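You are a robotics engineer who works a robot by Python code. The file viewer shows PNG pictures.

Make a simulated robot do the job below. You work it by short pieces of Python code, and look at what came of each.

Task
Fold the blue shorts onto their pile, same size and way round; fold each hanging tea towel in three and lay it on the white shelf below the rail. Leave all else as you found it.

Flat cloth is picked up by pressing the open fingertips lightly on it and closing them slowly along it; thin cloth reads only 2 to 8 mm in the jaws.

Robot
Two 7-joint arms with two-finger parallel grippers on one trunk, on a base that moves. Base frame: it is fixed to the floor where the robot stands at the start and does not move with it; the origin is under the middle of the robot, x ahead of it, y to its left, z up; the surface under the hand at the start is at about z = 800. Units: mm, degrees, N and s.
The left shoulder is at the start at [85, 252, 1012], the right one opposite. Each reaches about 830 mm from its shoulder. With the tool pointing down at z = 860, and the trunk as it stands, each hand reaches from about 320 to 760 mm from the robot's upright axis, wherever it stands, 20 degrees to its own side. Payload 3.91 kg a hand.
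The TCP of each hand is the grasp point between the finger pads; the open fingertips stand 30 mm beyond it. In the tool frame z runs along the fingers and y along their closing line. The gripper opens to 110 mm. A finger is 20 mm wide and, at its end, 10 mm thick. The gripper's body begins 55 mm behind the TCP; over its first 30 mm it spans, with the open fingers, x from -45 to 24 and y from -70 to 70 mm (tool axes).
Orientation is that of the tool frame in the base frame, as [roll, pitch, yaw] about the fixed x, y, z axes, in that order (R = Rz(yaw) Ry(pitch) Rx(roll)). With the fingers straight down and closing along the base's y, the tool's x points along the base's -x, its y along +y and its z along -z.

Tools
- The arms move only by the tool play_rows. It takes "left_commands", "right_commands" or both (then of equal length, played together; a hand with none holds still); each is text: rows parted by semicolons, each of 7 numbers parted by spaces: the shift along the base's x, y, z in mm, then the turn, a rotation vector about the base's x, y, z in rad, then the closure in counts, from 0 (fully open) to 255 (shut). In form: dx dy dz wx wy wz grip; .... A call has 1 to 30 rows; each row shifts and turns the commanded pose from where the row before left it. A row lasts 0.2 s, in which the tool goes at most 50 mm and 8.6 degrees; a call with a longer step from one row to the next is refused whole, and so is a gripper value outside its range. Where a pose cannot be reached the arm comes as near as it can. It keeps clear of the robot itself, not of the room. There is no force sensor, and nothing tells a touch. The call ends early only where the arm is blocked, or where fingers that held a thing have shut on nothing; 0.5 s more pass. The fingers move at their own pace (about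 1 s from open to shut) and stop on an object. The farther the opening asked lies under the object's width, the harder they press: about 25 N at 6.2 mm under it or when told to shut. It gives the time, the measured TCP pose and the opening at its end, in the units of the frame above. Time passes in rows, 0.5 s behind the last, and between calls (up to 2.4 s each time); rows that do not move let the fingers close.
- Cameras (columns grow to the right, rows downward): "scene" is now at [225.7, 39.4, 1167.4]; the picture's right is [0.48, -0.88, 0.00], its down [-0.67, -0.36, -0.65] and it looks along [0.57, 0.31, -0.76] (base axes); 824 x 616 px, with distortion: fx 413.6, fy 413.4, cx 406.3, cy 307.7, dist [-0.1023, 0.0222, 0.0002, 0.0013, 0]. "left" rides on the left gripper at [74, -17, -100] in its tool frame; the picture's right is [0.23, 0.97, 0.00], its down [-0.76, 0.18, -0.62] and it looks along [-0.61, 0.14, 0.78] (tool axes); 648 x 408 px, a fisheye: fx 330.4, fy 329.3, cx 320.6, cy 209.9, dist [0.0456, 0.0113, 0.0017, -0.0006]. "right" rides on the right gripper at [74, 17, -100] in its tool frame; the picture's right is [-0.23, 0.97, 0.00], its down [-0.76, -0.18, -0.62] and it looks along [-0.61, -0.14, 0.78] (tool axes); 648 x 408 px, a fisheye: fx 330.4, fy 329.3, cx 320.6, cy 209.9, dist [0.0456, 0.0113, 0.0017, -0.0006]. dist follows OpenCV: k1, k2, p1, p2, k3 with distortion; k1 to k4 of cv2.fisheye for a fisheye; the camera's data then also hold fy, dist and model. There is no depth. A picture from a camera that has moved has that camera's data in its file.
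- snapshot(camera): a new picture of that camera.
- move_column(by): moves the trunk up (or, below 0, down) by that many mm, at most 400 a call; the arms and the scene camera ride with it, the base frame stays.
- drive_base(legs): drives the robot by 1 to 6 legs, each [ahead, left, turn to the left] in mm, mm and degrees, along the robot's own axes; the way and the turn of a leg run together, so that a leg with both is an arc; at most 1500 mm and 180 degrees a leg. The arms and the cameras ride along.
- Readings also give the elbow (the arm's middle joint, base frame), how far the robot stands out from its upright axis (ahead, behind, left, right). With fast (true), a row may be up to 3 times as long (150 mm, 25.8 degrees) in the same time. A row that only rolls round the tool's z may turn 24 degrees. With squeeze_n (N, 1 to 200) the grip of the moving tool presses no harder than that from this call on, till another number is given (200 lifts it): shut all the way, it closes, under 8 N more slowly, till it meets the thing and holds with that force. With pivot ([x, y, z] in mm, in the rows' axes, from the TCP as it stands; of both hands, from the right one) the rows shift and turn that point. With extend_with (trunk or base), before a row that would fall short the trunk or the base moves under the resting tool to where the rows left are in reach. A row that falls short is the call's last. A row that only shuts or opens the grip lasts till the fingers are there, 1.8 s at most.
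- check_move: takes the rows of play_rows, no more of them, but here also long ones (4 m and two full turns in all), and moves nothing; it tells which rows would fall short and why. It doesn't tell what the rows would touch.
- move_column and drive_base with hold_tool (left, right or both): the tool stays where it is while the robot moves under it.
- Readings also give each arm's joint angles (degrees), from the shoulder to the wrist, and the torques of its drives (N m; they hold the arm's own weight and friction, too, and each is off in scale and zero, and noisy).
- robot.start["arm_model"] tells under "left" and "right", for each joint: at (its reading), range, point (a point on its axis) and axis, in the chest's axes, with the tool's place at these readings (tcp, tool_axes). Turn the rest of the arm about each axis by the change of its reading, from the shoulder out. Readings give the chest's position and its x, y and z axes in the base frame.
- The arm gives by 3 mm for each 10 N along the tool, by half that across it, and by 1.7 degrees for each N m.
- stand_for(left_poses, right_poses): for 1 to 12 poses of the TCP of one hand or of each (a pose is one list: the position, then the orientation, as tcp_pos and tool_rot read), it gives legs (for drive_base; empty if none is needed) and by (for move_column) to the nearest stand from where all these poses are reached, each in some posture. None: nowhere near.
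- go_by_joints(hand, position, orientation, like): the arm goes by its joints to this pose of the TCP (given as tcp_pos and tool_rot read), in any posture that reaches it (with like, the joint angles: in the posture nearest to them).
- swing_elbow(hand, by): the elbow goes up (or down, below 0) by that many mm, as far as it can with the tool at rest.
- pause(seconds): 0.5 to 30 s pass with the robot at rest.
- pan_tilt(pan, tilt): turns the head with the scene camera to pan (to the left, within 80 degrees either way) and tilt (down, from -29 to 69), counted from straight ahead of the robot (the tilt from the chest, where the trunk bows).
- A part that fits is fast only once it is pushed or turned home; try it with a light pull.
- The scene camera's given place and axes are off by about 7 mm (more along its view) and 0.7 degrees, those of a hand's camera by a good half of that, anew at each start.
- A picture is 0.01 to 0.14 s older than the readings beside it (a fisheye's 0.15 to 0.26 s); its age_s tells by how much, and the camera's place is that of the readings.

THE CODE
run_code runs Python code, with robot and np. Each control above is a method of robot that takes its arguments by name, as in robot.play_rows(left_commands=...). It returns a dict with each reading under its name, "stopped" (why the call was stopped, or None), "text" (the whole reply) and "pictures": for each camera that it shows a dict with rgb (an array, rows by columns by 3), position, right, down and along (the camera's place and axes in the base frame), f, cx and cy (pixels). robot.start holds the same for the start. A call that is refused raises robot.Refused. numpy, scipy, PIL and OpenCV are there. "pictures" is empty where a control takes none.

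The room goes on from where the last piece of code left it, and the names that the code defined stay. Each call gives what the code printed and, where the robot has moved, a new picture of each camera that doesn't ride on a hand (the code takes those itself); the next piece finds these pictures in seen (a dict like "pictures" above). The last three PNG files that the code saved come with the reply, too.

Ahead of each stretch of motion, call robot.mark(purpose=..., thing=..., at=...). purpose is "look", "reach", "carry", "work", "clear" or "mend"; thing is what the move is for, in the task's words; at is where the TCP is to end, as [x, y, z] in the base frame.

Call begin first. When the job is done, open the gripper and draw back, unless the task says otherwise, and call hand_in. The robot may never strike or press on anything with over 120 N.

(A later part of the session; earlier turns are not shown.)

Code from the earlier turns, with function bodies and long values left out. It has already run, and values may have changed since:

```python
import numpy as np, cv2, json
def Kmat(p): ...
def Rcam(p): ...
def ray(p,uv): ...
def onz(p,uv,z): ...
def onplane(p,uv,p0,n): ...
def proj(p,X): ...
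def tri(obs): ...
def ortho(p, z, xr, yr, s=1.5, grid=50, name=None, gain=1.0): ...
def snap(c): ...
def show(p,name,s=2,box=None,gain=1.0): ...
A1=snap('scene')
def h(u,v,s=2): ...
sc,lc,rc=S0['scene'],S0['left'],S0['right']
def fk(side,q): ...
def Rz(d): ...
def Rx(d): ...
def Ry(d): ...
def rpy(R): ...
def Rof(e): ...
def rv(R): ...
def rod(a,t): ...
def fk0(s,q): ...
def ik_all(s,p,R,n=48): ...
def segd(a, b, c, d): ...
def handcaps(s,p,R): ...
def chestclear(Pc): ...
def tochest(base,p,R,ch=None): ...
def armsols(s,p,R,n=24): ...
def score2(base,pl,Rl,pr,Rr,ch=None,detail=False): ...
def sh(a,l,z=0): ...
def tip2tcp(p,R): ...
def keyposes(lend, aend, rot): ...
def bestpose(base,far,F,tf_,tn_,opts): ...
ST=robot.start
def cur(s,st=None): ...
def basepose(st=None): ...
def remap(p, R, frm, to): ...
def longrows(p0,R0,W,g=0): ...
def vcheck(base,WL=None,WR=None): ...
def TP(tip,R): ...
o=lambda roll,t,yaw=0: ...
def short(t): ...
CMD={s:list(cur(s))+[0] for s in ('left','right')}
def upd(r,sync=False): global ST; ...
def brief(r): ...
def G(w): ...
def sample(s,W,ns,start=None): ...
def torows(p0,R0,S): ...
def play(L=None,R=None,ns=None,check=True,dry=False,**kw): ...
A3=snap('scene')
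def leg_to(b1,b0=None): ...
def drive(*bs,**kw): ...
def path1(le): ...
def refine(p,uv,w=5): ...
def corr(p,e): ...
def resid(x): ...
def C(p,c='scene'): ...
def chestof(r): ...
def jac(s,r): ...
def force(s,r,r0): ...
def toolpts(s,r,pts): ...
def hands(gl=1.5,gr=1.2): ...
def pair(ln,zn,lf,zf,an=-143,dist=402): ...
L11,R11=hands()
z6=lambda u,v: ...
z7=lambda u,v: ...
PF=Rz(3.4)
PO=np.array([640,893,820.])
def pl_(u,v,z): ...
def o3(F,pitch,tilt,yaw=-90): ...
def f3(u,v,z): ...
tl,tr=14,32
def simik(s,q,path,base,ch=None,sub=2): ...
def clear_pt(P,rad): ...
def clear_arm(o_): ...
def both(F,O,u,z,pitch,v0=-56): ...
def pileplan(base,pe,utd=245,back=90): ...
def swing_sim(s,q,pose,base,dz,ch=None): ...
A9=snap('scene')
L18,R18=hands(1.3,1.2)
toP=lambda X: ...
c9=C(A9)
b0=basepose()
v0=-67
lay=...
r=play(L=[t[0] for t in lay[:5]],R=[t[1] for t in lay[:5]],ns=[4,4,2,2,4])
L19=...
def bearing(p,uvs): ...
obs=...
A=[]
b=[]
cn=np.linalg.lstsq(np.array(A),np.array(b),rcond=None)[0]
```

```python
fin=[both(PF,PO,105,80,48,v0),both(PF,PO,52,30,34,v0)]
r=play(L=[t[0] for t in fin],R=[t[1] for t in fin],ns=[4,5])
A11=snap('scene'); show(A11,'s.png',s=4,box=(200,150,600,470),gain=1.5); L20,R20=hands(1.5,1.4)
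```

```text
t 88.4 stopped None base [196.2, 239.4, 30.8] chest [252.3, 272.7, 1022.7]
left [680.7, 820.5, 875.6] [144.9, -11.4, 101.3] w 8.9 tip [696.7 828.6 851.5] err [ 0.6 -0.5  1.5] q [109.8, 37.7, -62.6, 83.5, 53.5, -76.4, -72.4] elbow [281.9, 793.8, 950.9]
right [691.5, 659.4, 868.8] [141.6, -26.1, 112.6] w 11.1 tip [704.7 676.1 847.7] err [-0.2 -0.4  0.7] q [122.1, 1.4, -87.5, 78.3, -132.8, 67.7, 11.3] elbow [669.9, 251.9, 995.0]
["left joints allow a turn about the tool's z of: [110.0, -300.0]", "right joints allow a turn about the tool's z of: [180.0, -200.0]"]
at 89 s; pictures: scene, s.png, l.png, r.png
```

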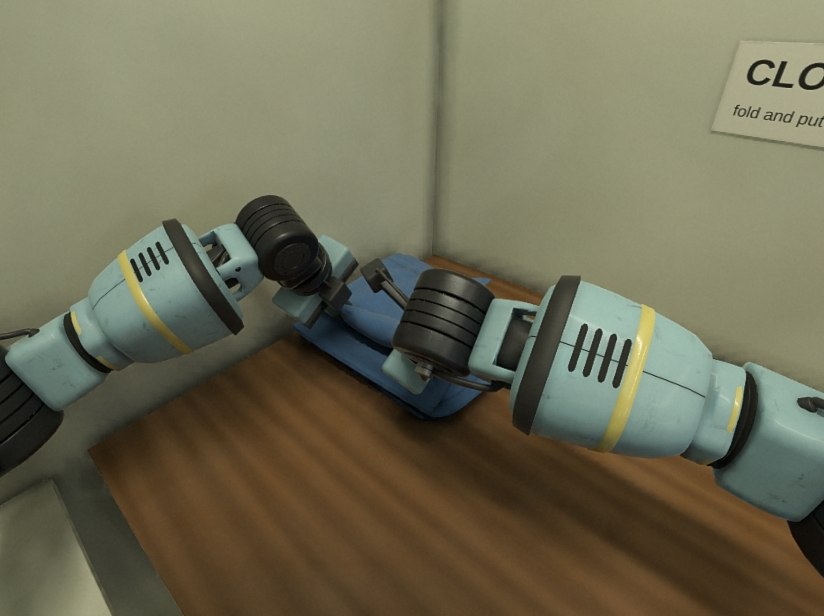

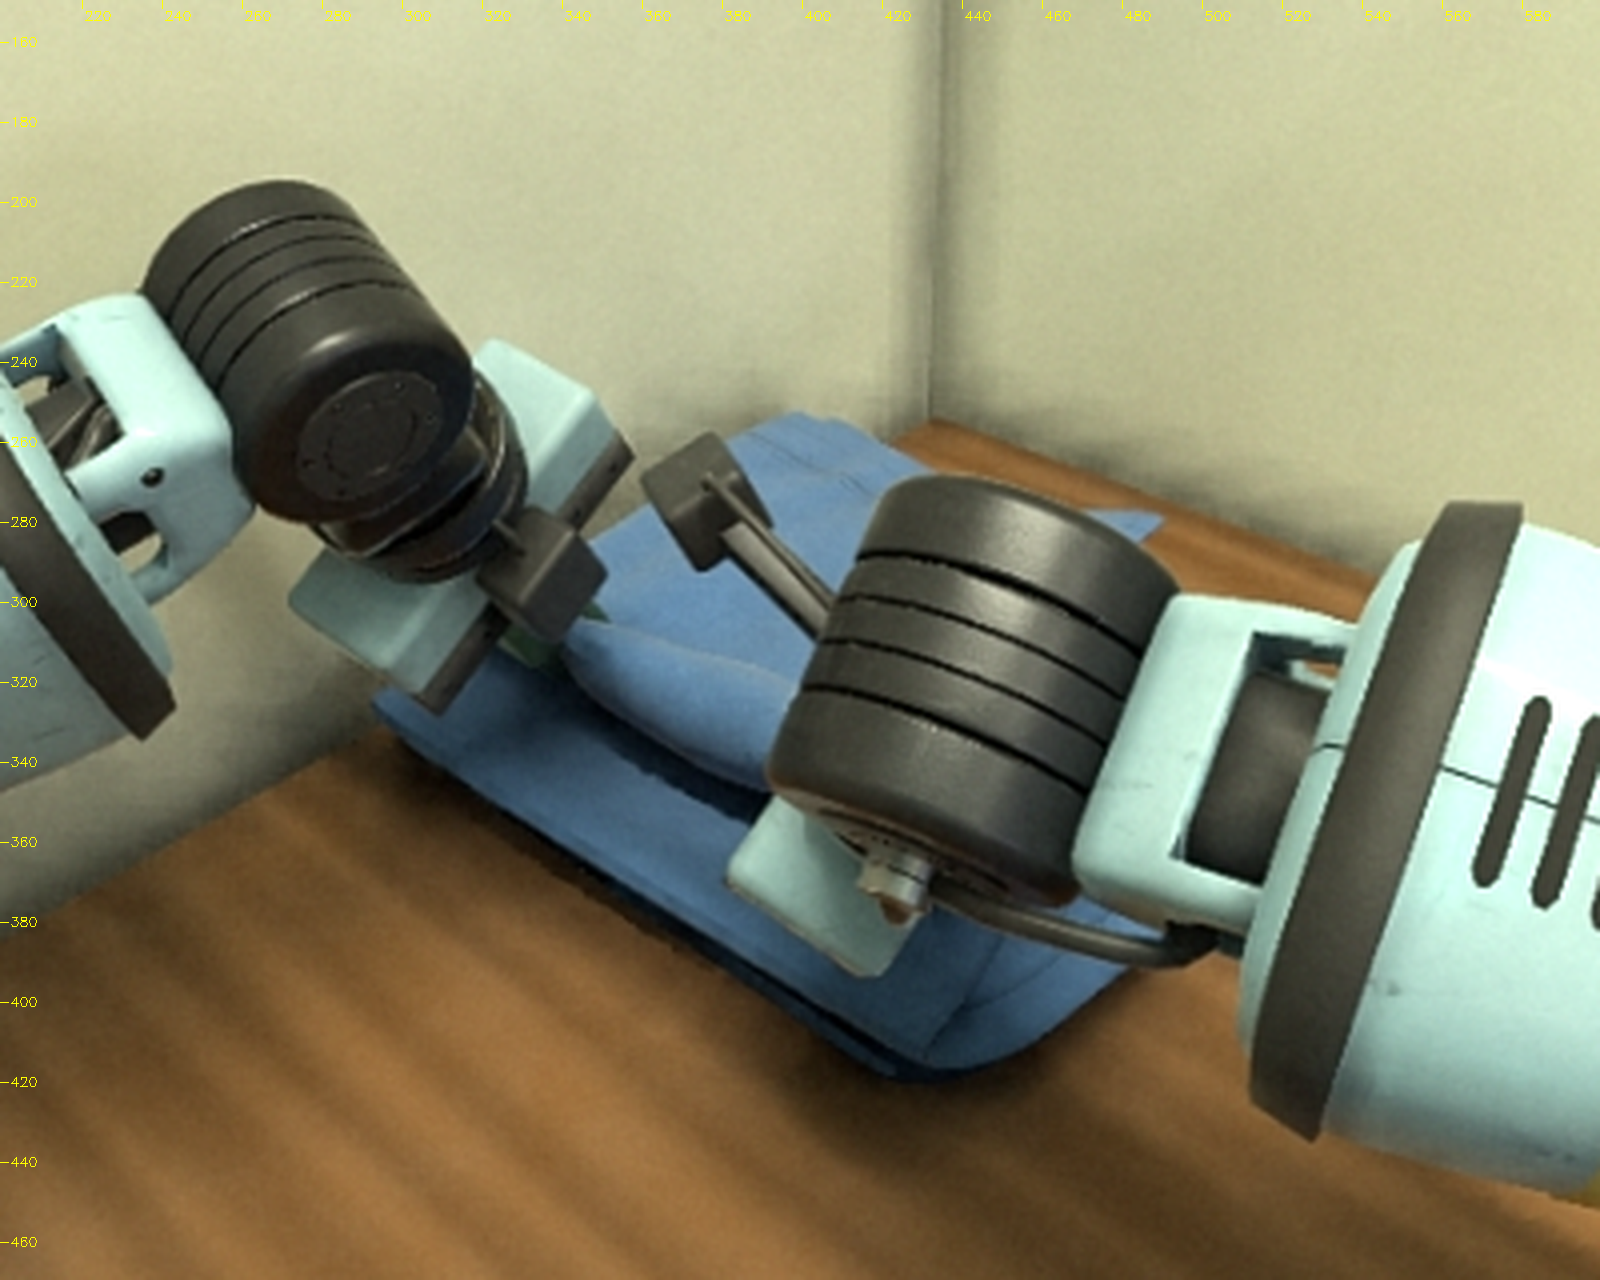

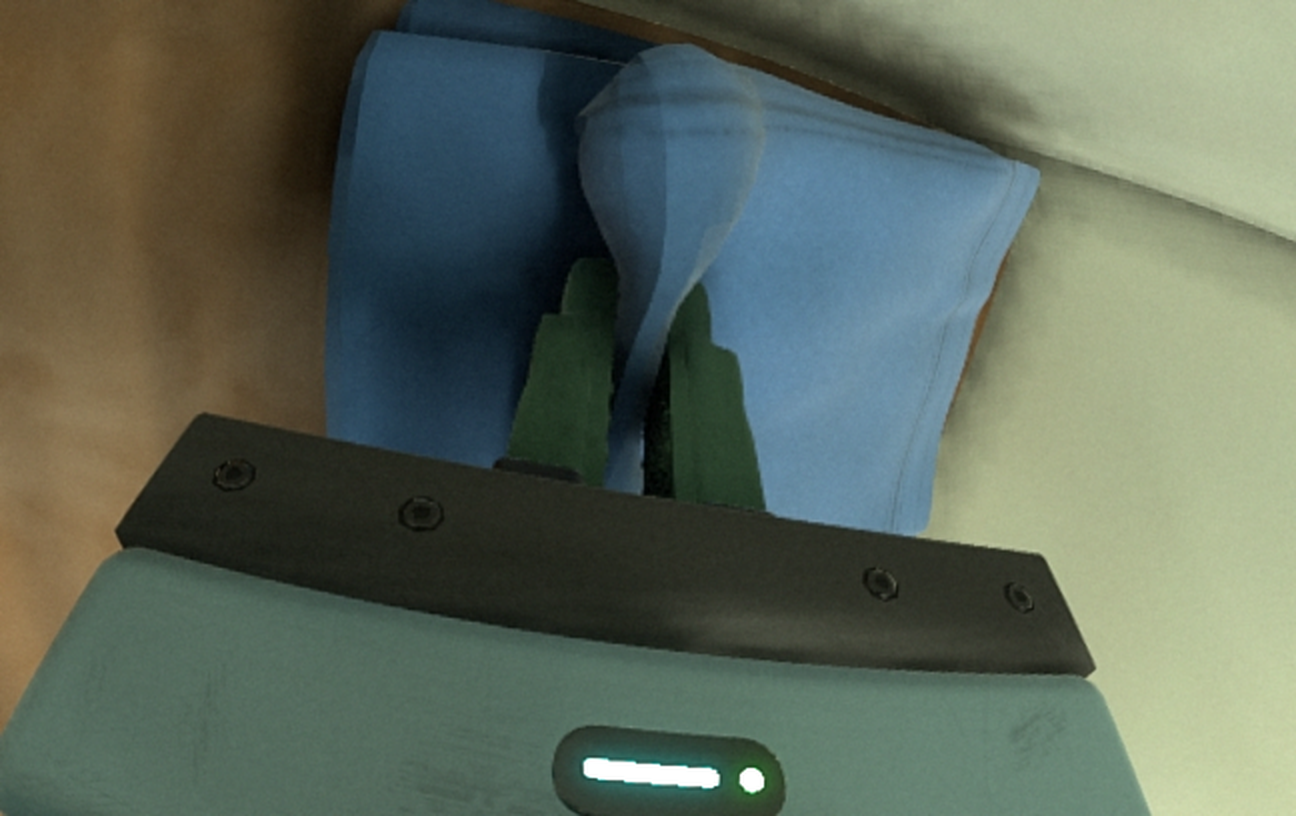

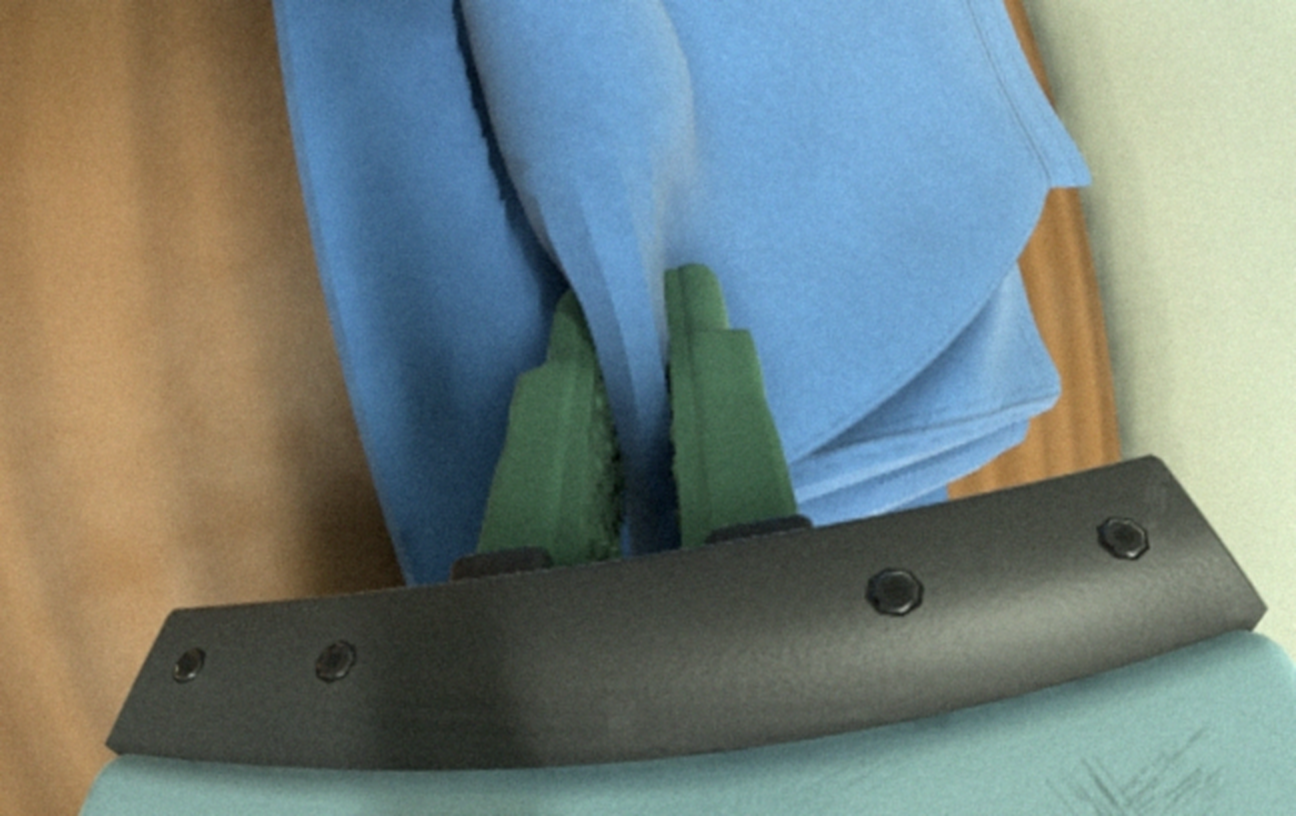

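```python
z4=lambda u,v,b=(200,150):[(u+.5)/4-.5+b[0],(v+.5)/4-.5+b[1]]
c11=C(A11)
for nm,obs in [('waistL',[(c11,z4(795,411)),(C(L20,'left'),h(1030,165))]),('waistR',[(c11,z4(1163,518)),(C(R20,'right'),h(1090,185))])]:
    X,e=tri(obs); print(nm,toP(X),e)
print('pile near edge L',toP(onz(C(L20,'left'),[h(375,32),h(335,200),h(328,430)],818)).tolist(),'R',toP(onz(C(R20,'right'),[h(273,0),h(330,300),h(405,580)],818)).tolist())
print('hem corner',toP(onz(C(R20,'right'),[h(1058,395),h(1025,430)],830)).tolist())
print('pile left edge',toP(onz(C(L20,'left'),[h(380,32),h(600,62)],818)).tolist(),'mine',toP(onz(C(L20,'left'),[h(780,75),h(900,120)],840)).tolist())
```

```text
waistL [265.  12.  22.] [1.5, 1.5]
waistR [ 285. -189.   26.] [0.9, 0.9]
pile near edge L [[-6.0, -14.0, -2.0], [-10.0, -50.0, -2.0], [-9.0, -105.0, -2.0]] R [[-15.0, -121.0, -2.0], [-11.0, -200.0, -2.0], [-8.0, -268.0, -2.0]]
hem corner [[250.0, -277.0, 10.0], [219.0, -285.0, 10.0]]
pile left edge [[-5.0, -13.0, -2.0], [50.0, -10.0, -2.0]] mine [[90.0, -1.0, 20.0], [151.0, 2.0, 20.0]]
at 89 s; pictures: none, as the robot has not moved
```

```python
a=TP(pl_(41,-75,27),o3(PF,34,tl)); b=TP(pl_(33,-228,25),o3(PF,34,tr))
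robot.mark(purpose='carry',thing='blue shorts squared on their pile',at=[float(v) for v in a[0]])
r=play(L=[a+(255,)],R=[b+(255,)],ns=[3])
L21,R21=hands(1.5,1.4)
Lw=[(a[0],a[1],G(34)),(a[0]-52*a[1][:,2]+[-4,0,-4],a[1],G(44)),TP(pl_(10,-190,130),o3(PF,28,5,-80))+(G(60),)]
Rw=[(b[0],b[1],G(36)),(b[0]-56*b[1][:,2]+[-4,0,-4],b[1],G(46)),TP(pl_(0,-430,130),o3(PF,28,28,-80))+(G(60),)]
x=simik('left',ST['left_joint angles'],sample('left',Lw,[2,4,7]),b0,sub=0); print([t[1].round().tolist() for t in x],clear_arm(x))
print(toP(onz(C(R21,'right'),[h(1090,185)],846)),toP(onz(C(L21,'left'),[h(1030,165)],842)))
```

```text
t 89.6 stopped None base [196.2, 239.5, 30.8] chest [252.2, 272.8, 1022.7]
left [670.0, 812.7, 874.0] [144.8, -11.5, 101.4] w 8.9 tip [686.  820.9 850. ] err [0.4 0.3 2.9] q [108.9, 39.3, -62.4, 87.5, 53.0, -77.4, -70.3] elbow [272.9, 798.0, 947.9]
right [673.6, 650.7, 866.0] [141.5, -26.0, 112.6] w 11.1 tip [686.9 667.4 844.9] err [ 0.4  0.1 -0.1] q [121.8, 2.1, -87.8, 82.9, -134.2, 70.2, 14.6] elbow [671.9, 248.1, 992.9]
["left joints allow a turn about the tool's z of: [110.0, -300.0]", "right joints allow a turn about the tool's z of: [180.0, -210.0]"]
[[273.0, 799.0, 947.0], [273.0, 799.0, 947.0], [269.0, 801.0, 948.0], [262.0, 805.0, 952.0], [255.0, 809.0, 957.0], [254.0, 810.0, 961.0], [259.0, 809.0, 966.0], [268.0, 806.0, 971.0], [280.0, 801.0, 977.0], [292.0, 796.0, 983.0], [302.0, 791.0, 987.0], [310.0, 787.0, 991.0], [313.0, 785.0, 992.0]] {'wall': 25, 'rail': 190, 'tow': 37, 'table': 74, 'lim': 17, 'q4': 88, 'err': 0}
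[[ 259. -198.   26.]] [[253.   6.  22.]]
at 90 s; pictures: scene, l.png, r.png
```

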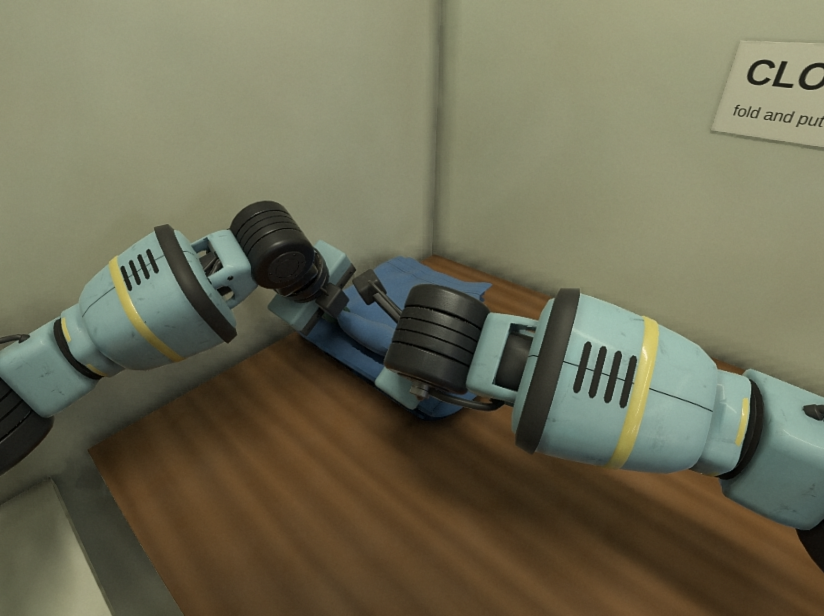

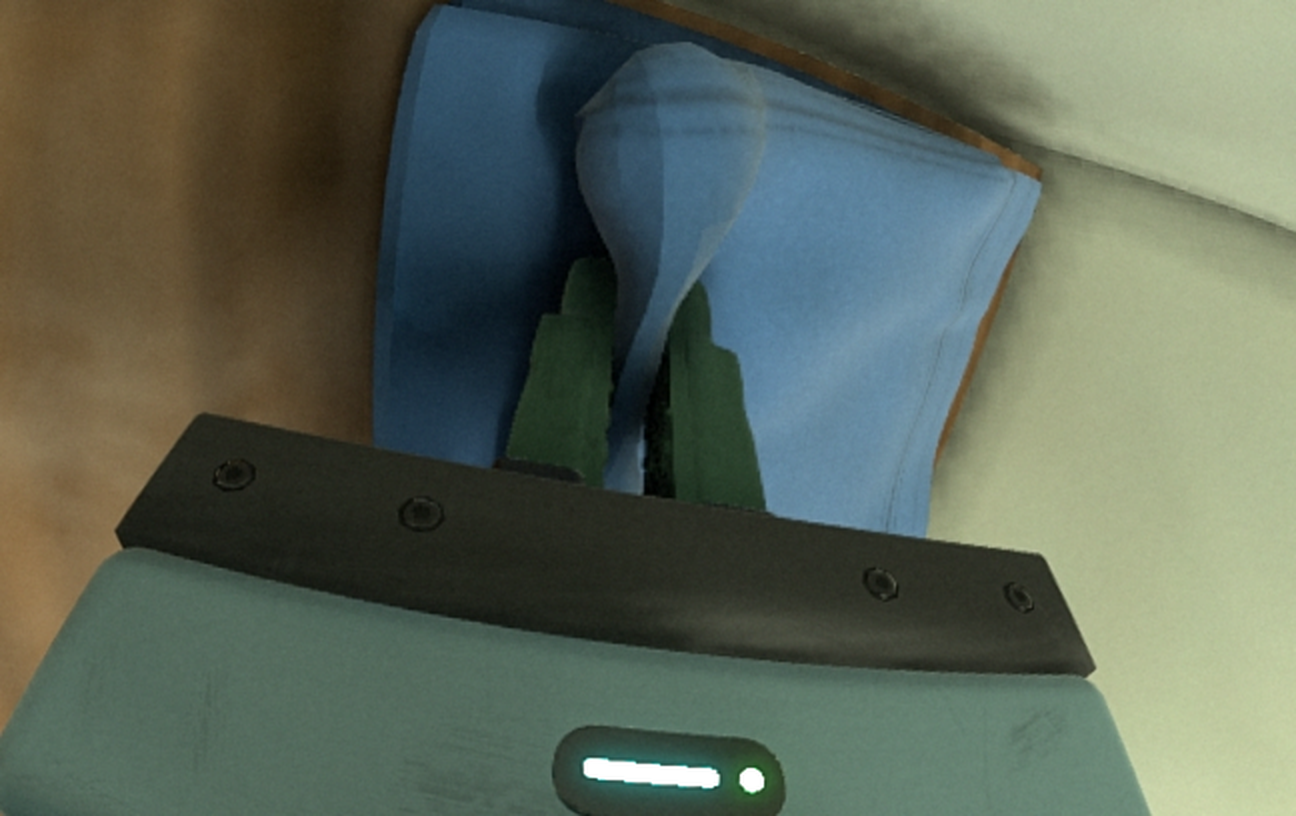

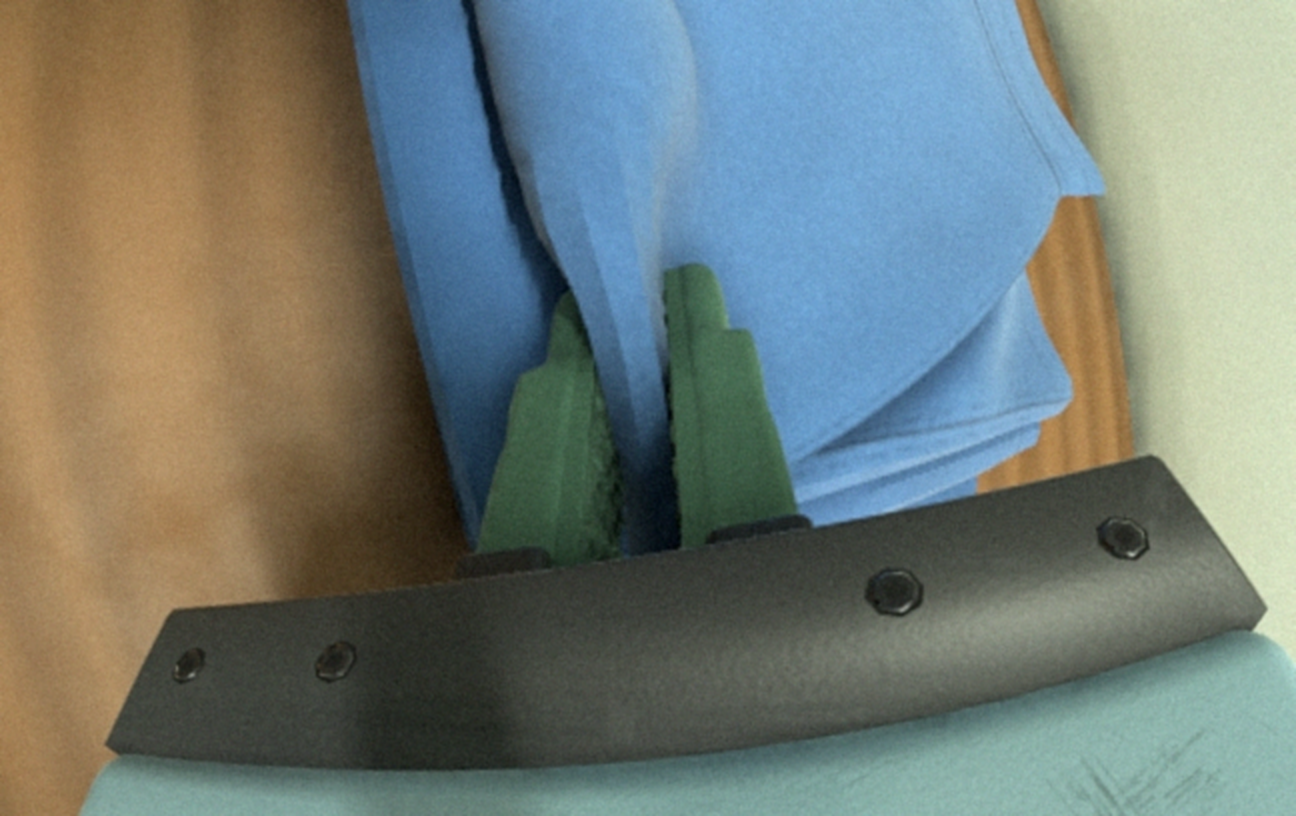

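```python
up=np.array([0,0,1.])
Lw=[(a[0]+11*up,a[1],G(32)),(a[0]-50*a[1][:,2]+[-4,0,6],a[1],G(44)),TP(pl_(10,-190,140),o3(PF,28,5,-80))+(G(60),)]
Rw=[(b[0]+7*up,b[1],G(34)),(b[0]-55*b[1][:,2]+[-4,0,4],b[1],G(46)),TP(pl_(0,-430,140),o3(PF,28,28,-80))+(G(60),)]
robot.mark(purpose='clear',thing='blue shorts',at=[float(v) for v in Lw[-1][0]])
r=play(L=Lw,R=Rw,ns=[2,4,7])
A12=snap('scene'); show(A12,'s.png',s=4,box=(200,150,600,470),gain=1.5); L22,R22=hands(1.4,1.3)
```

```text
t 92.8 stopped None base [196.2, 239.4, 30.8] chest [252.0, 272.7, 1024.1]
left [648.2, 700.1, 987.2] [151.6, 0.1, 104.7] w 59.6 tip [662.  703.7 960.8] err [ 0.8 -0.4  0.8] q [119.5, 32.1, -57.0, 94.2, 67.6, -98.5, -52.5] elbow [313.9, 781.9, 1001.0]
right [654.6, 448.9, 983.4] [145.5, -19.3, 116.6] w 60.3 tip [666.1 463.8 960.1] err [ 0.7 -0.1  0. ] q [132.6, 30.7, -75.5, 121.6, -111.2, 88.1, 9.9] elbow [723.8, 90.0, 1060.2]
["left joints allow a turn about the tool's z of: [120.0, -230.0]", "right joints allow a turn about the tool's z of: [170.0, -190.0]"]
at 93 s; pictures: scene, s.png, l.png, r.png
```

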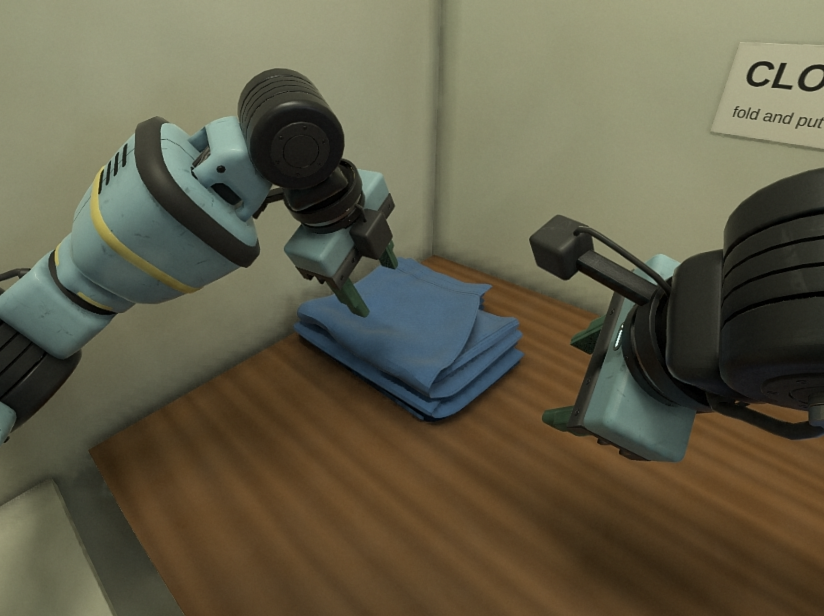

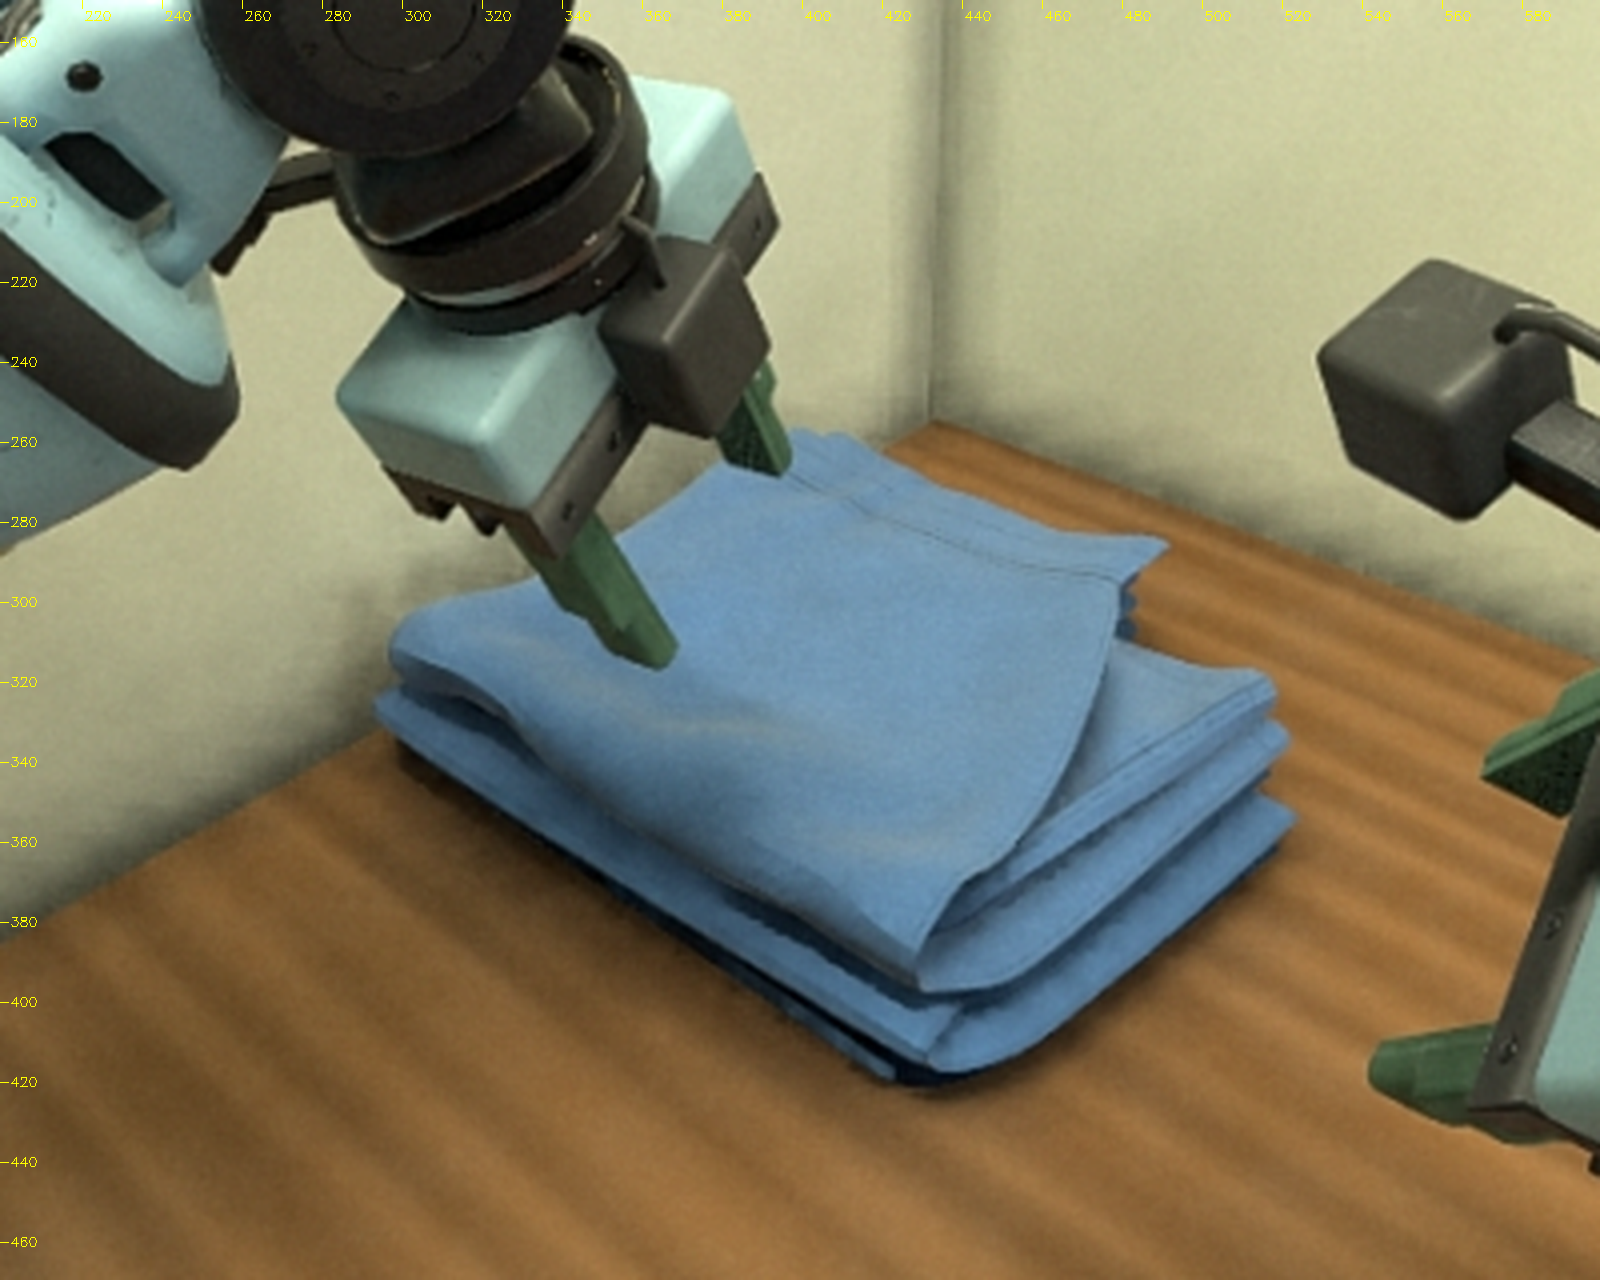

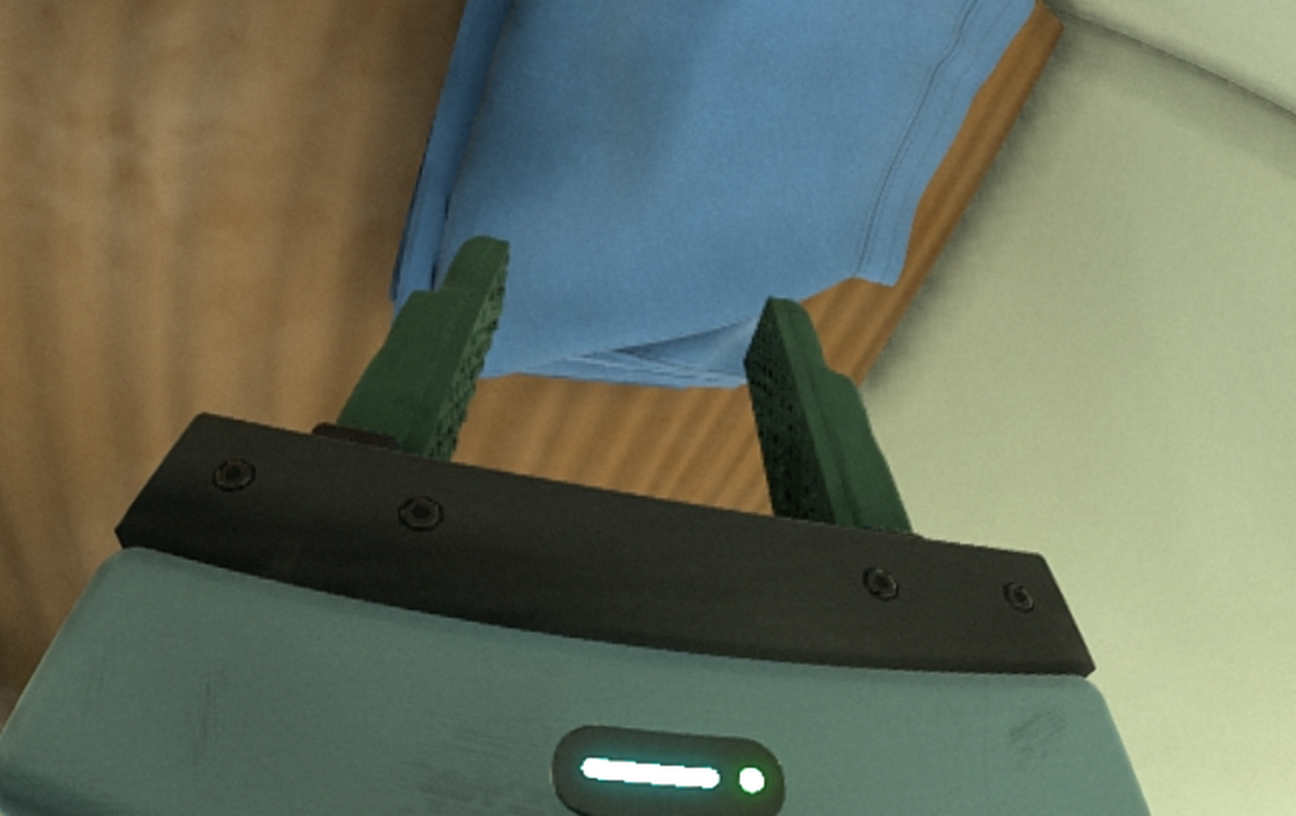

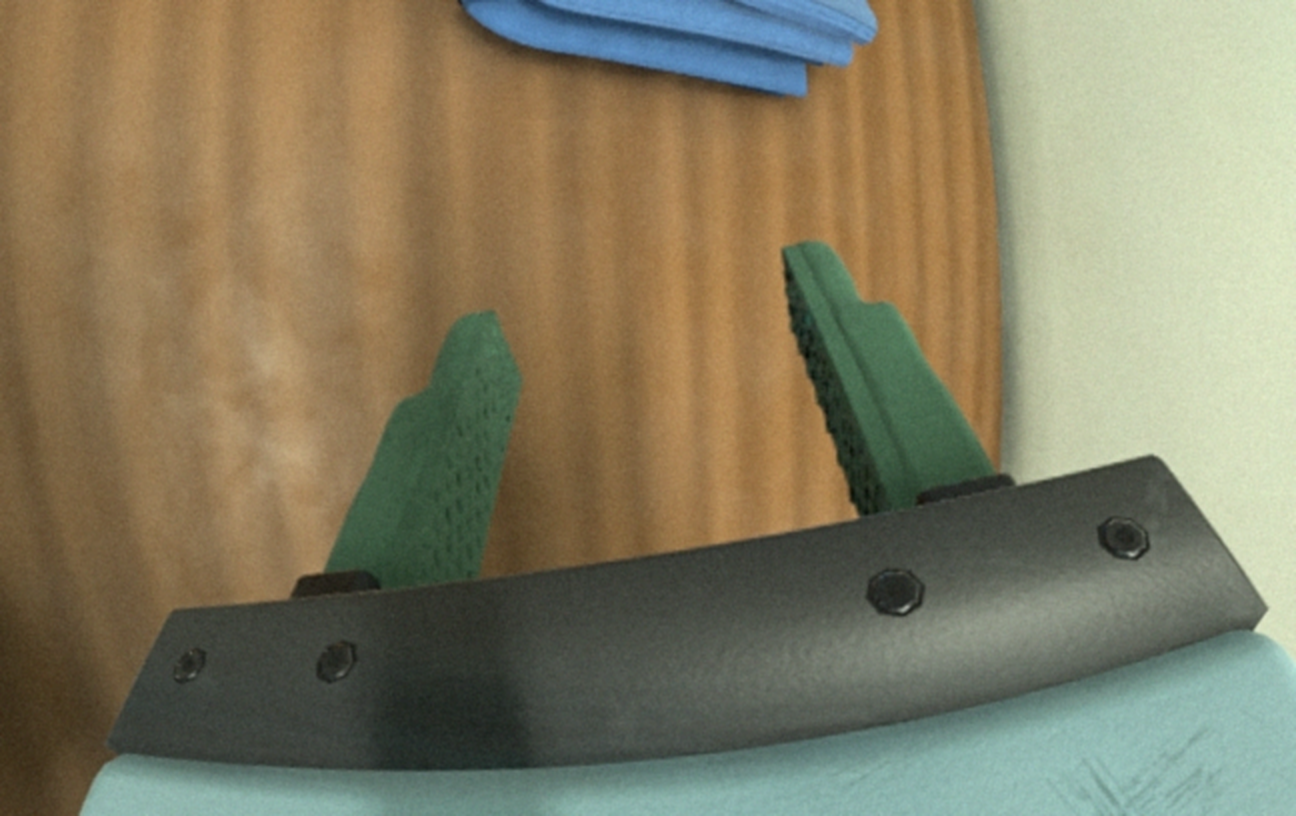

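```python
robot.mark(purpose='look',thing='tea towels on the rail',at=[float(v) for v in CMD['left'][0]])
r=upd(robot.pan_tilt(pan=80,tilt=18))
B0=snap('scene'); show(B0,'s.png',gain=1.2); print({a:b for a,b in B0.items() if a!='rgb'})
```

```text
{'position': array([ 289. ,  410. , 1219.5]), 'right': array([0.9374, 0.3483, 0.    ]), 'down': array([ 0.1079, -0.2903, -0.9508]), 'along': array([-0.3312,  0.8913, -0.3097]), 'f': 413.6, 'cx': 406.3, 'cy': 307.7, 'fy': 413.4, 'dist': array([-0.1023,  0.0222,  0.0002,  0.0013,  0.    ]), 'model': 'radial', 'age_s': 0.128}
at 95 s; pictures: scene, s.png
```

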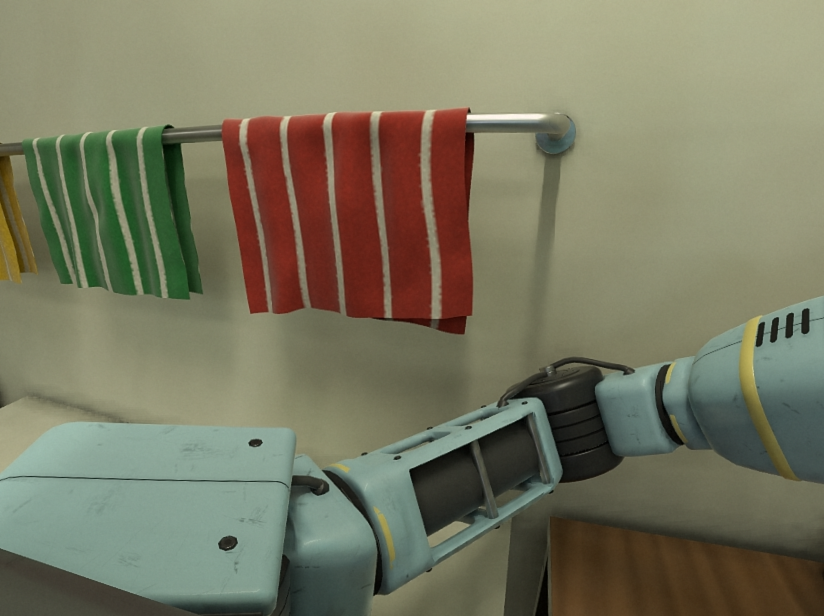

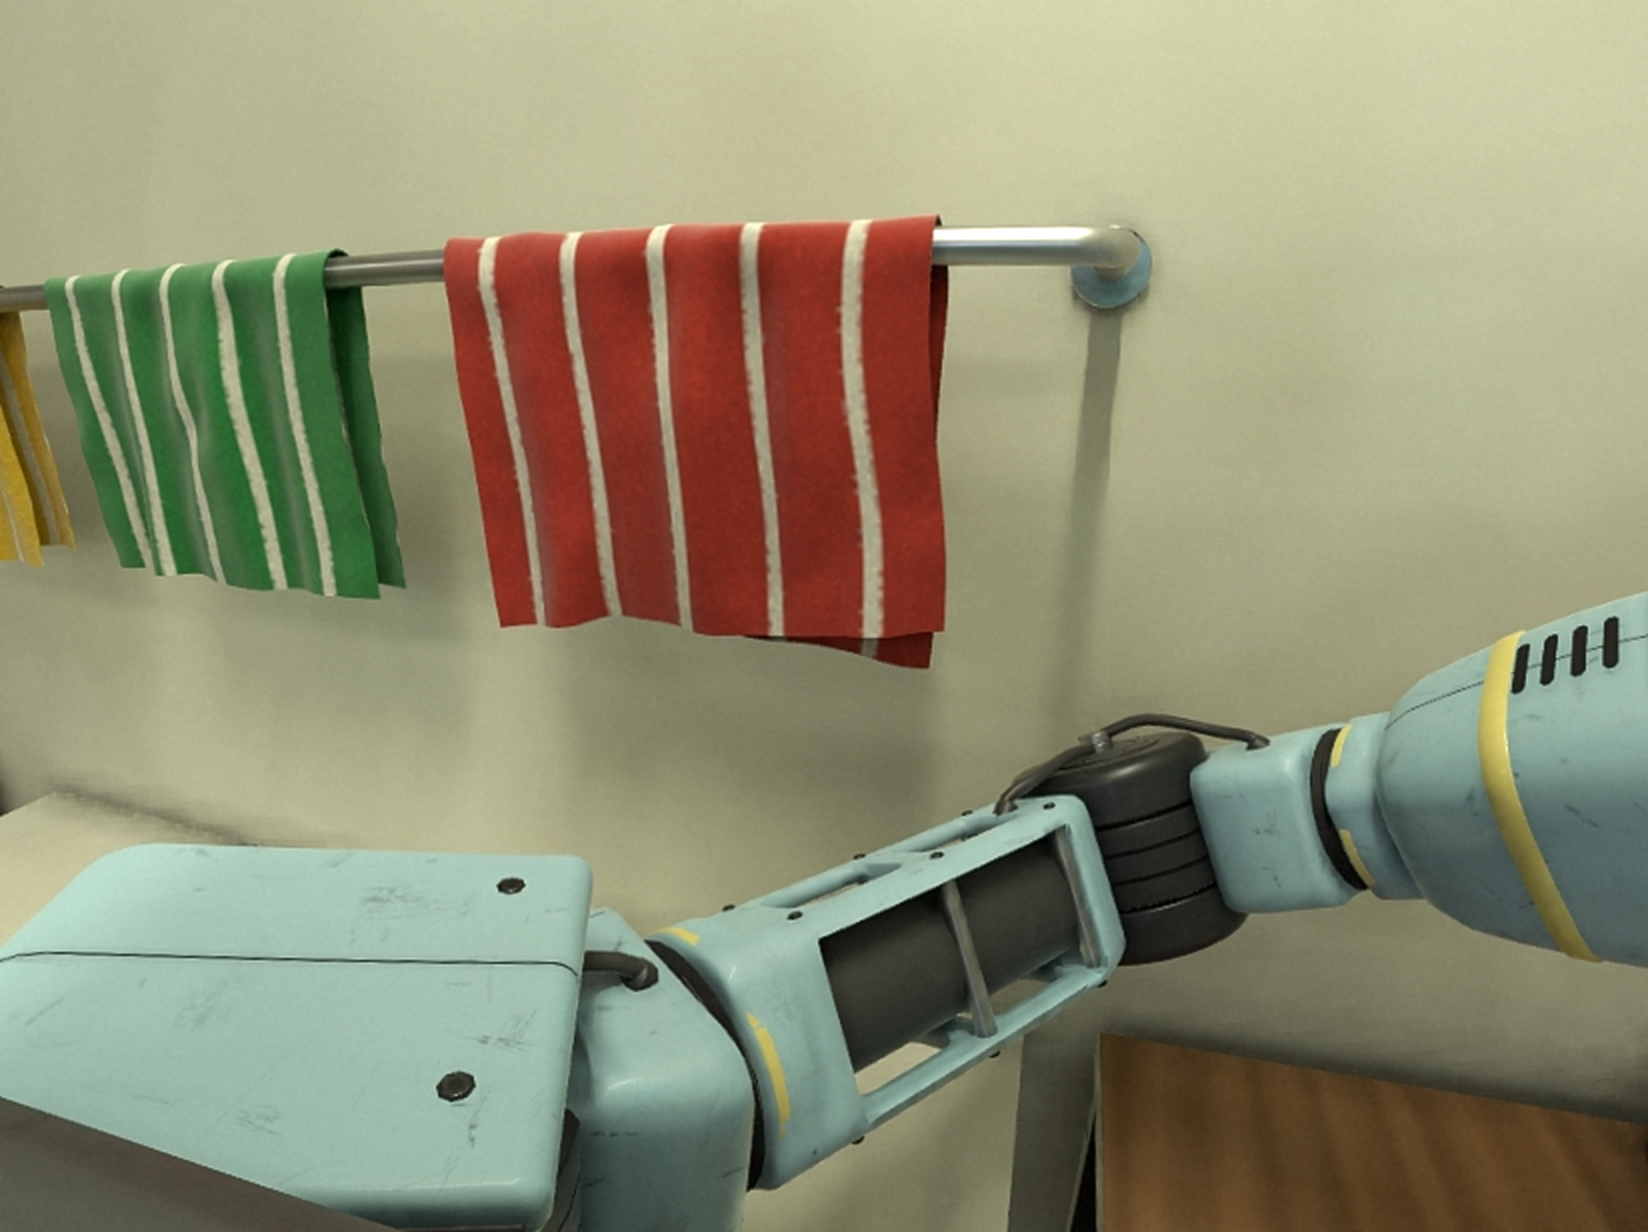

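```python
WF=Rz(4.2); WO=np.array([271,900,0.])     # wall frame: t along wall (+x), n toward wall (negative in the room)
toW=lambda X:((np.array(X)-WO)@WF).round()
cA,cB=C(A1),C(B0)
for nm,obs in [('mount',[(cA,h(786,351)),(cB,h(1111,268)),(C(A3),[70.5,60])]),
 ('rail corner',[(cA,h(803,344)),(cB,h(1118,246))]),
 ('red top R',[(cA,h(720,330)),(cB,h(938,216))]),('red top L',[(cA,h(392,328)),(cB,h(446,240))]),
 ('red bot L',[(cA,h(437,595)),(cB,h(500,627))]),('red bot R',[(C(seen['scene']) if False else cB,h(945,630)),(cB,h(945,630))]),
 ('green top R',[(cA,h(282,331)),(cB,h(338,250))]),('green bot R',[(cA,h(313,593)),(cB,h(379,599))]),('green back bot R',[(cA,h(327,584)),(cB,h(405,588))]),
 ]:
    try: X,e=tri(obs); print(nm,X.round(),toW(X),e)
    except Exception as ex: print(nm,'-')
wn=WF[:,1]
print('front plane',toW(onplane(cB,[h(945,630),h(500,627),h(379,599),h(122,567),h(47,281),h(42,566),h(18,310)],WO-85*wn,wn)).tolist())
print('back plane',toW(onplane(cB,[h(929,667),h(405,588),h(74,547)],WO-62*wn,wn)).tolist())
print('shelf back',toW(onplane(cB,[h(55,793)],WO-8*wn,wn)).tolist(),toW(onplane(cA,[h(785,830),h(0,907)],WO-8*wn,wn)).tolist())
for z in (765,775): print(z,toW(onz(cA,[h(877,1037),h(785,830)],z)).tolist(),toW(onz(C(A3),[[225,429]],z)).tolist(),toW(onz(C(sc),[h(172,634)],z)).tolist())
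```

```text
mount [ 274.  872. 1265.] [ 1.000e+00 -2.800e+01  1.265e+03] [1.0, 0.9, 1.8]
rail corner [ 278.  803. 1269.] [   0.  -97. 1269.] [0.5, 0.5]
red top R [ 208.  766. 1277.] [ -73. -129. 1277.] [0.8, 0.8]
red top L [ -30.  739. 1277.] [-312. -139. 1277.] [0.1, 0.1]
red bot L [ -15.  733. 1080.] [-298. -146. 1080.] [0.1, 0.1]
red bot R [ 292.  414. 1225.] [ -14. -487. 1225.] [0.0, 0.0]
green top R [-108.  739. 1277.] [-390. -132. 1277.] [0.6, 0.6]
green bot R [-109.  735. 1085.] [-391. -137. 1085.] [0.2, 0.2]
green back bot R [-104.  751. 1088.] [-385. -122. 1088.] [0.4, 0.4]
front plane [[-67.0, -85.0, 1083.0], [-348.0, -85.0, 1054.0], [-446.0, -85.0, 1064.0], [-723.0, -85.0, 1064.0], [-734.0, -85.0, 1283.0], [-838.0, -85.0, 1056.0], [-779.0, -85.0, 1264.0]]
back plane [[-78.0, -62.0, 1052.0], [-445.0, -62.0, 1065.0], [-826.0, -62.0, 1068.0]]
shelf back [[-1110.0, -8.0, 734.0]] [[1.0, -8.0, 765.0], [-783.0, -8.0, 760.0]]
765 [[7.0, -323.0, 765.0], [1.0, -7.0, 765.0]] [[7.0, -327.0, 765.0]] [[6.0, -318.0, 765.0]]
775 [[4.0, -333.0, 775.0], [-2.0, -24.0, 775.0]] [[5.0, -338.0, 775.0]] [[3.0, -332.0, 775.0]]
at 95 s; pictures: none, as the robot has not moved
```

```python
UF=Rz(94.2)   # u toward the wall (= n), v to the left (= -t)
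def wp(t,n,z): return WO+WF@np.array([t,n,0.])+[0,0,z]
def oh(s,e,toe=15,yaw=None):
    if s=='left': return o3(UF,90+e,-toe,-90 if yaw is None else yaw)
    return o3(UF,90+e,toe,90 if yaw is None else yaw)
def standW(t,n): p=wp(t,n,0); return (p[0],p[1],94.2)
def tp(s,tc,n,z,e,half=92,**kw): return TP(wp(tc+(half if s=='right' else -half),n,z),oh(s,e,**kw))
SEQ=[(-170,1040,45),(-115,1105,45),(-270,1170,20),(-430,1260,-20),(-150,1180,-10),(-280,1030,-20),(-130,900,-30),(-255,790,-40),(-330,900,-20)]
NS=[22,4,7,8,10,6,6,6,5]
tc=-192
for nb,off in [(-900,-95),(-940,-95),(-940,0)]:
    base=standW(tc+off,nb); print(np.round(base))
    for s,yaws in (('left',[-90]),('right',[-90,90])):
        for yw in yaws:
            st=list(remap(*CMD[s][:2],basepose(),base))+[0]
            W=[tp(s,tc,*k_,yaw=yw) for k_ in SEQ]
            pre=[]
            if s=='right' and yw==90: pre=[tp(s,tc,-330,1000,0,yaw=0)]
            S=[]; cs=st
            if pre: S+=sample(s,pre,[14],start=cs); cs=list(S[-1])
            for w,n_ in zip(W,NS): S+=sample(s,[w],[n_],start=cs); cs=list(S[-1])
            x=simik(s,ST[s+'_joint angles'],S,base,sub=0); idx=np.cumsum(NS)-1+(14 if pre else 0)
            print(s,yw,'min elbow z',round(min(t[1][2] for t in x)),'lim',clear_arm(x)['lim'],'err',clear_arm(x)['err'])
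            if nb==-940 and off==-95:
                for i in idx: print('   ',x[i][0].round(),toW(x[i][1]))
            t=vcheck(base,**{('WL' if s=='left' else 'WR'):pre+W}); print('   ',t[:230])
```

```text
[ 51. -19.  94.]
left -90 min elbow z 764 lim -15 err 1
    left hand would fall short: row 3, 4, 5, 6 (row 3: the arm would meet the other arm; short by 6.0 mm and 1.0 degrees; another posture of the arm reaches the last pose; with extend_with the robot looks for a place from which the ro
right -90 min elbow z 953 lim -93 err 0
    right hand would fall short: row 1, 2, 3, 4 (row 1: joint 5 at its end (1 is at the shoulder); short by 144.0 mm and 58.0 degrees; another posture of the arm reaches the last pose; with extend_with the robot looks for a place from
right 90 min elbow z 1062 lim -72 err 1
    right hand would fall short: row 1, 2, 3, 4, 5, 6, 7, 10 (row 1: joint 1, 5 at its end (1 is at the shoulder); short by 30.0 mm and 27.0 degrees; another posture of the arm reaches the last pose; with extend_with the robot looks f
[ 54. -58.  94.]
left -90 min elbow z 769 lim -8 err 4
    [  96.    5.  -58.   61. -102.  -41.   37.] [-541. -554.  866.]
    [ 110.   -3.  -61.   38. -106.  -40.   52.] [-498. -530.  942.]
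    [100.   7. -44. 104. -16. -57. -46.] [-559. -543.  891.]
    [ 130.  -11.  -26.  105.   17. -123.  -51.] [-461. -534. 1065.]
    [119.  -5. -31.  65.  11. -64. -63.] [-492. -524. 1004.]
    [ 95.   0. -37. 106.   6. -89. -54.] [-523. -555.  865.]
    [ 98.  -3. -35.  64.  13. -60. -60.] [-502. -548.  885.]
    [ 78.   3. -39.  92.   9. -76. -53.] [-535. -611.  784.]
    [ 75.   6. -44. 118.  -6. -82. -49.] [-552. -626.  769.]
    left hand would fall short: row 4, 5 (row 4: the arm would meet the robot's body; short by 69.0 mm and 14.0 degrees; another posture of the arm reaches the last pose; with extend_with the robot looks for a place from which the row
right -90 min elbow z 948 lim -99 err 0
    [ 112.   34.  -90.   74. -261.   56.   52.] [ 128. -570.  948.]
    [ 120.   26.  -90.   57. -263.   49.   63.] [  86. -544.  983.]
    [ 136.   53.  -88.  115. -189.   47.    3.] [ 214. -635. 1054.]
    [175.  53. -84. 116. -98.  73. -29.] [ 214. -714. 1185.]
    [ 150.   36.  -94.   78. -123.   37.  -38.] [ 138. -594. 1131.]
    [ 144.   54.  -96.  117. -138.   51.  -15.] [ 216. -645. 1079.]
    [ 133.   35. -104.   76. -124.   30.  -31.] [ 131. -566. 1044.]
    [ 125.   47. -104.  103. -140.   41.  -14.] [ 189. -606. 1004.]
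    [ 125.   59.  -98.  130. -166.   55.   -1.] [ 235. -658. 1007.]
    right hand would fall short: row 1, 2, 3, 4 (row 1: joint 5 at its end (1 is at the shoulder); short by 163.0 mm and 58.0 degrees; another posture of the arm reaches the last pose; with extend_with the robot looks for a place from
right 90 min elbow z 1062 lim -65 err 0
    [ 140.   22. -143.   74. -228.   82. -114.] [  73. -543. 1069.]
    [ 140.   17. -142.   57. -226.   70. -106.] [  43. -536. 1075.]
    [ 179.   37. -145.  115. -198.   56. -131.] [ 153. -673. 1221.]
    [ 235.   -2. -180.  116. -127.  -21. -139.] [ -49. -938. 1336.]
    [ 179.   19. -151.   78. -139.    8. -159.] [  61. -647. 1256.]
    [ 181.   38. -145.  117. -151.   32. -156.] [ 157. -681. 1223.]
    [ 155.   20. -148.   76. -146.   10. -155.] [  66. -566. 1147.]
    [ 151.   33. -143.  103. -155.   26. -153.] [ 132. -585. 1117.]
    [ 158.   48. -138.  130. -174.   51. -152.] [ 201. -645. 1123.]
    right hand would fall short: row 1, 2, 3, 4, 5, 6, 7, 10 (row 1: joint 1, 5 at its end (1 is at the shoulder); short by 36.0 mm and 28.0 degrees; another posture of the arm reaches the last pose; with extend_with the robot looks f
[148. -52.  94.]
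left -90 min elbow z 784 lim -55 err 10
    every row is in reach
right -90 min elbow z 966 lim -87 err 0
    right hand would fall short: row 1, 2, 3, 4 (row 1: joint 5 at its end (1 is at the shoulder); short by 138.0 mm and 55.0 degrees; another posture of the arm reaches the last pose; with extend_with the robot looks for a place from
right 90 min elbow z 1063 lim -64 err 0
    right hand would fall short: row 1, 2, 3, 4, 5, 6, 7, 10 (row 1: joint 1, 5 at its end (1 is at the shoulder); short by 13.0 mm and 17.0 degrees; another posture of the arm reaches the last pose; with extend_with the robot looks f
at 95 s; pictures: scene
```

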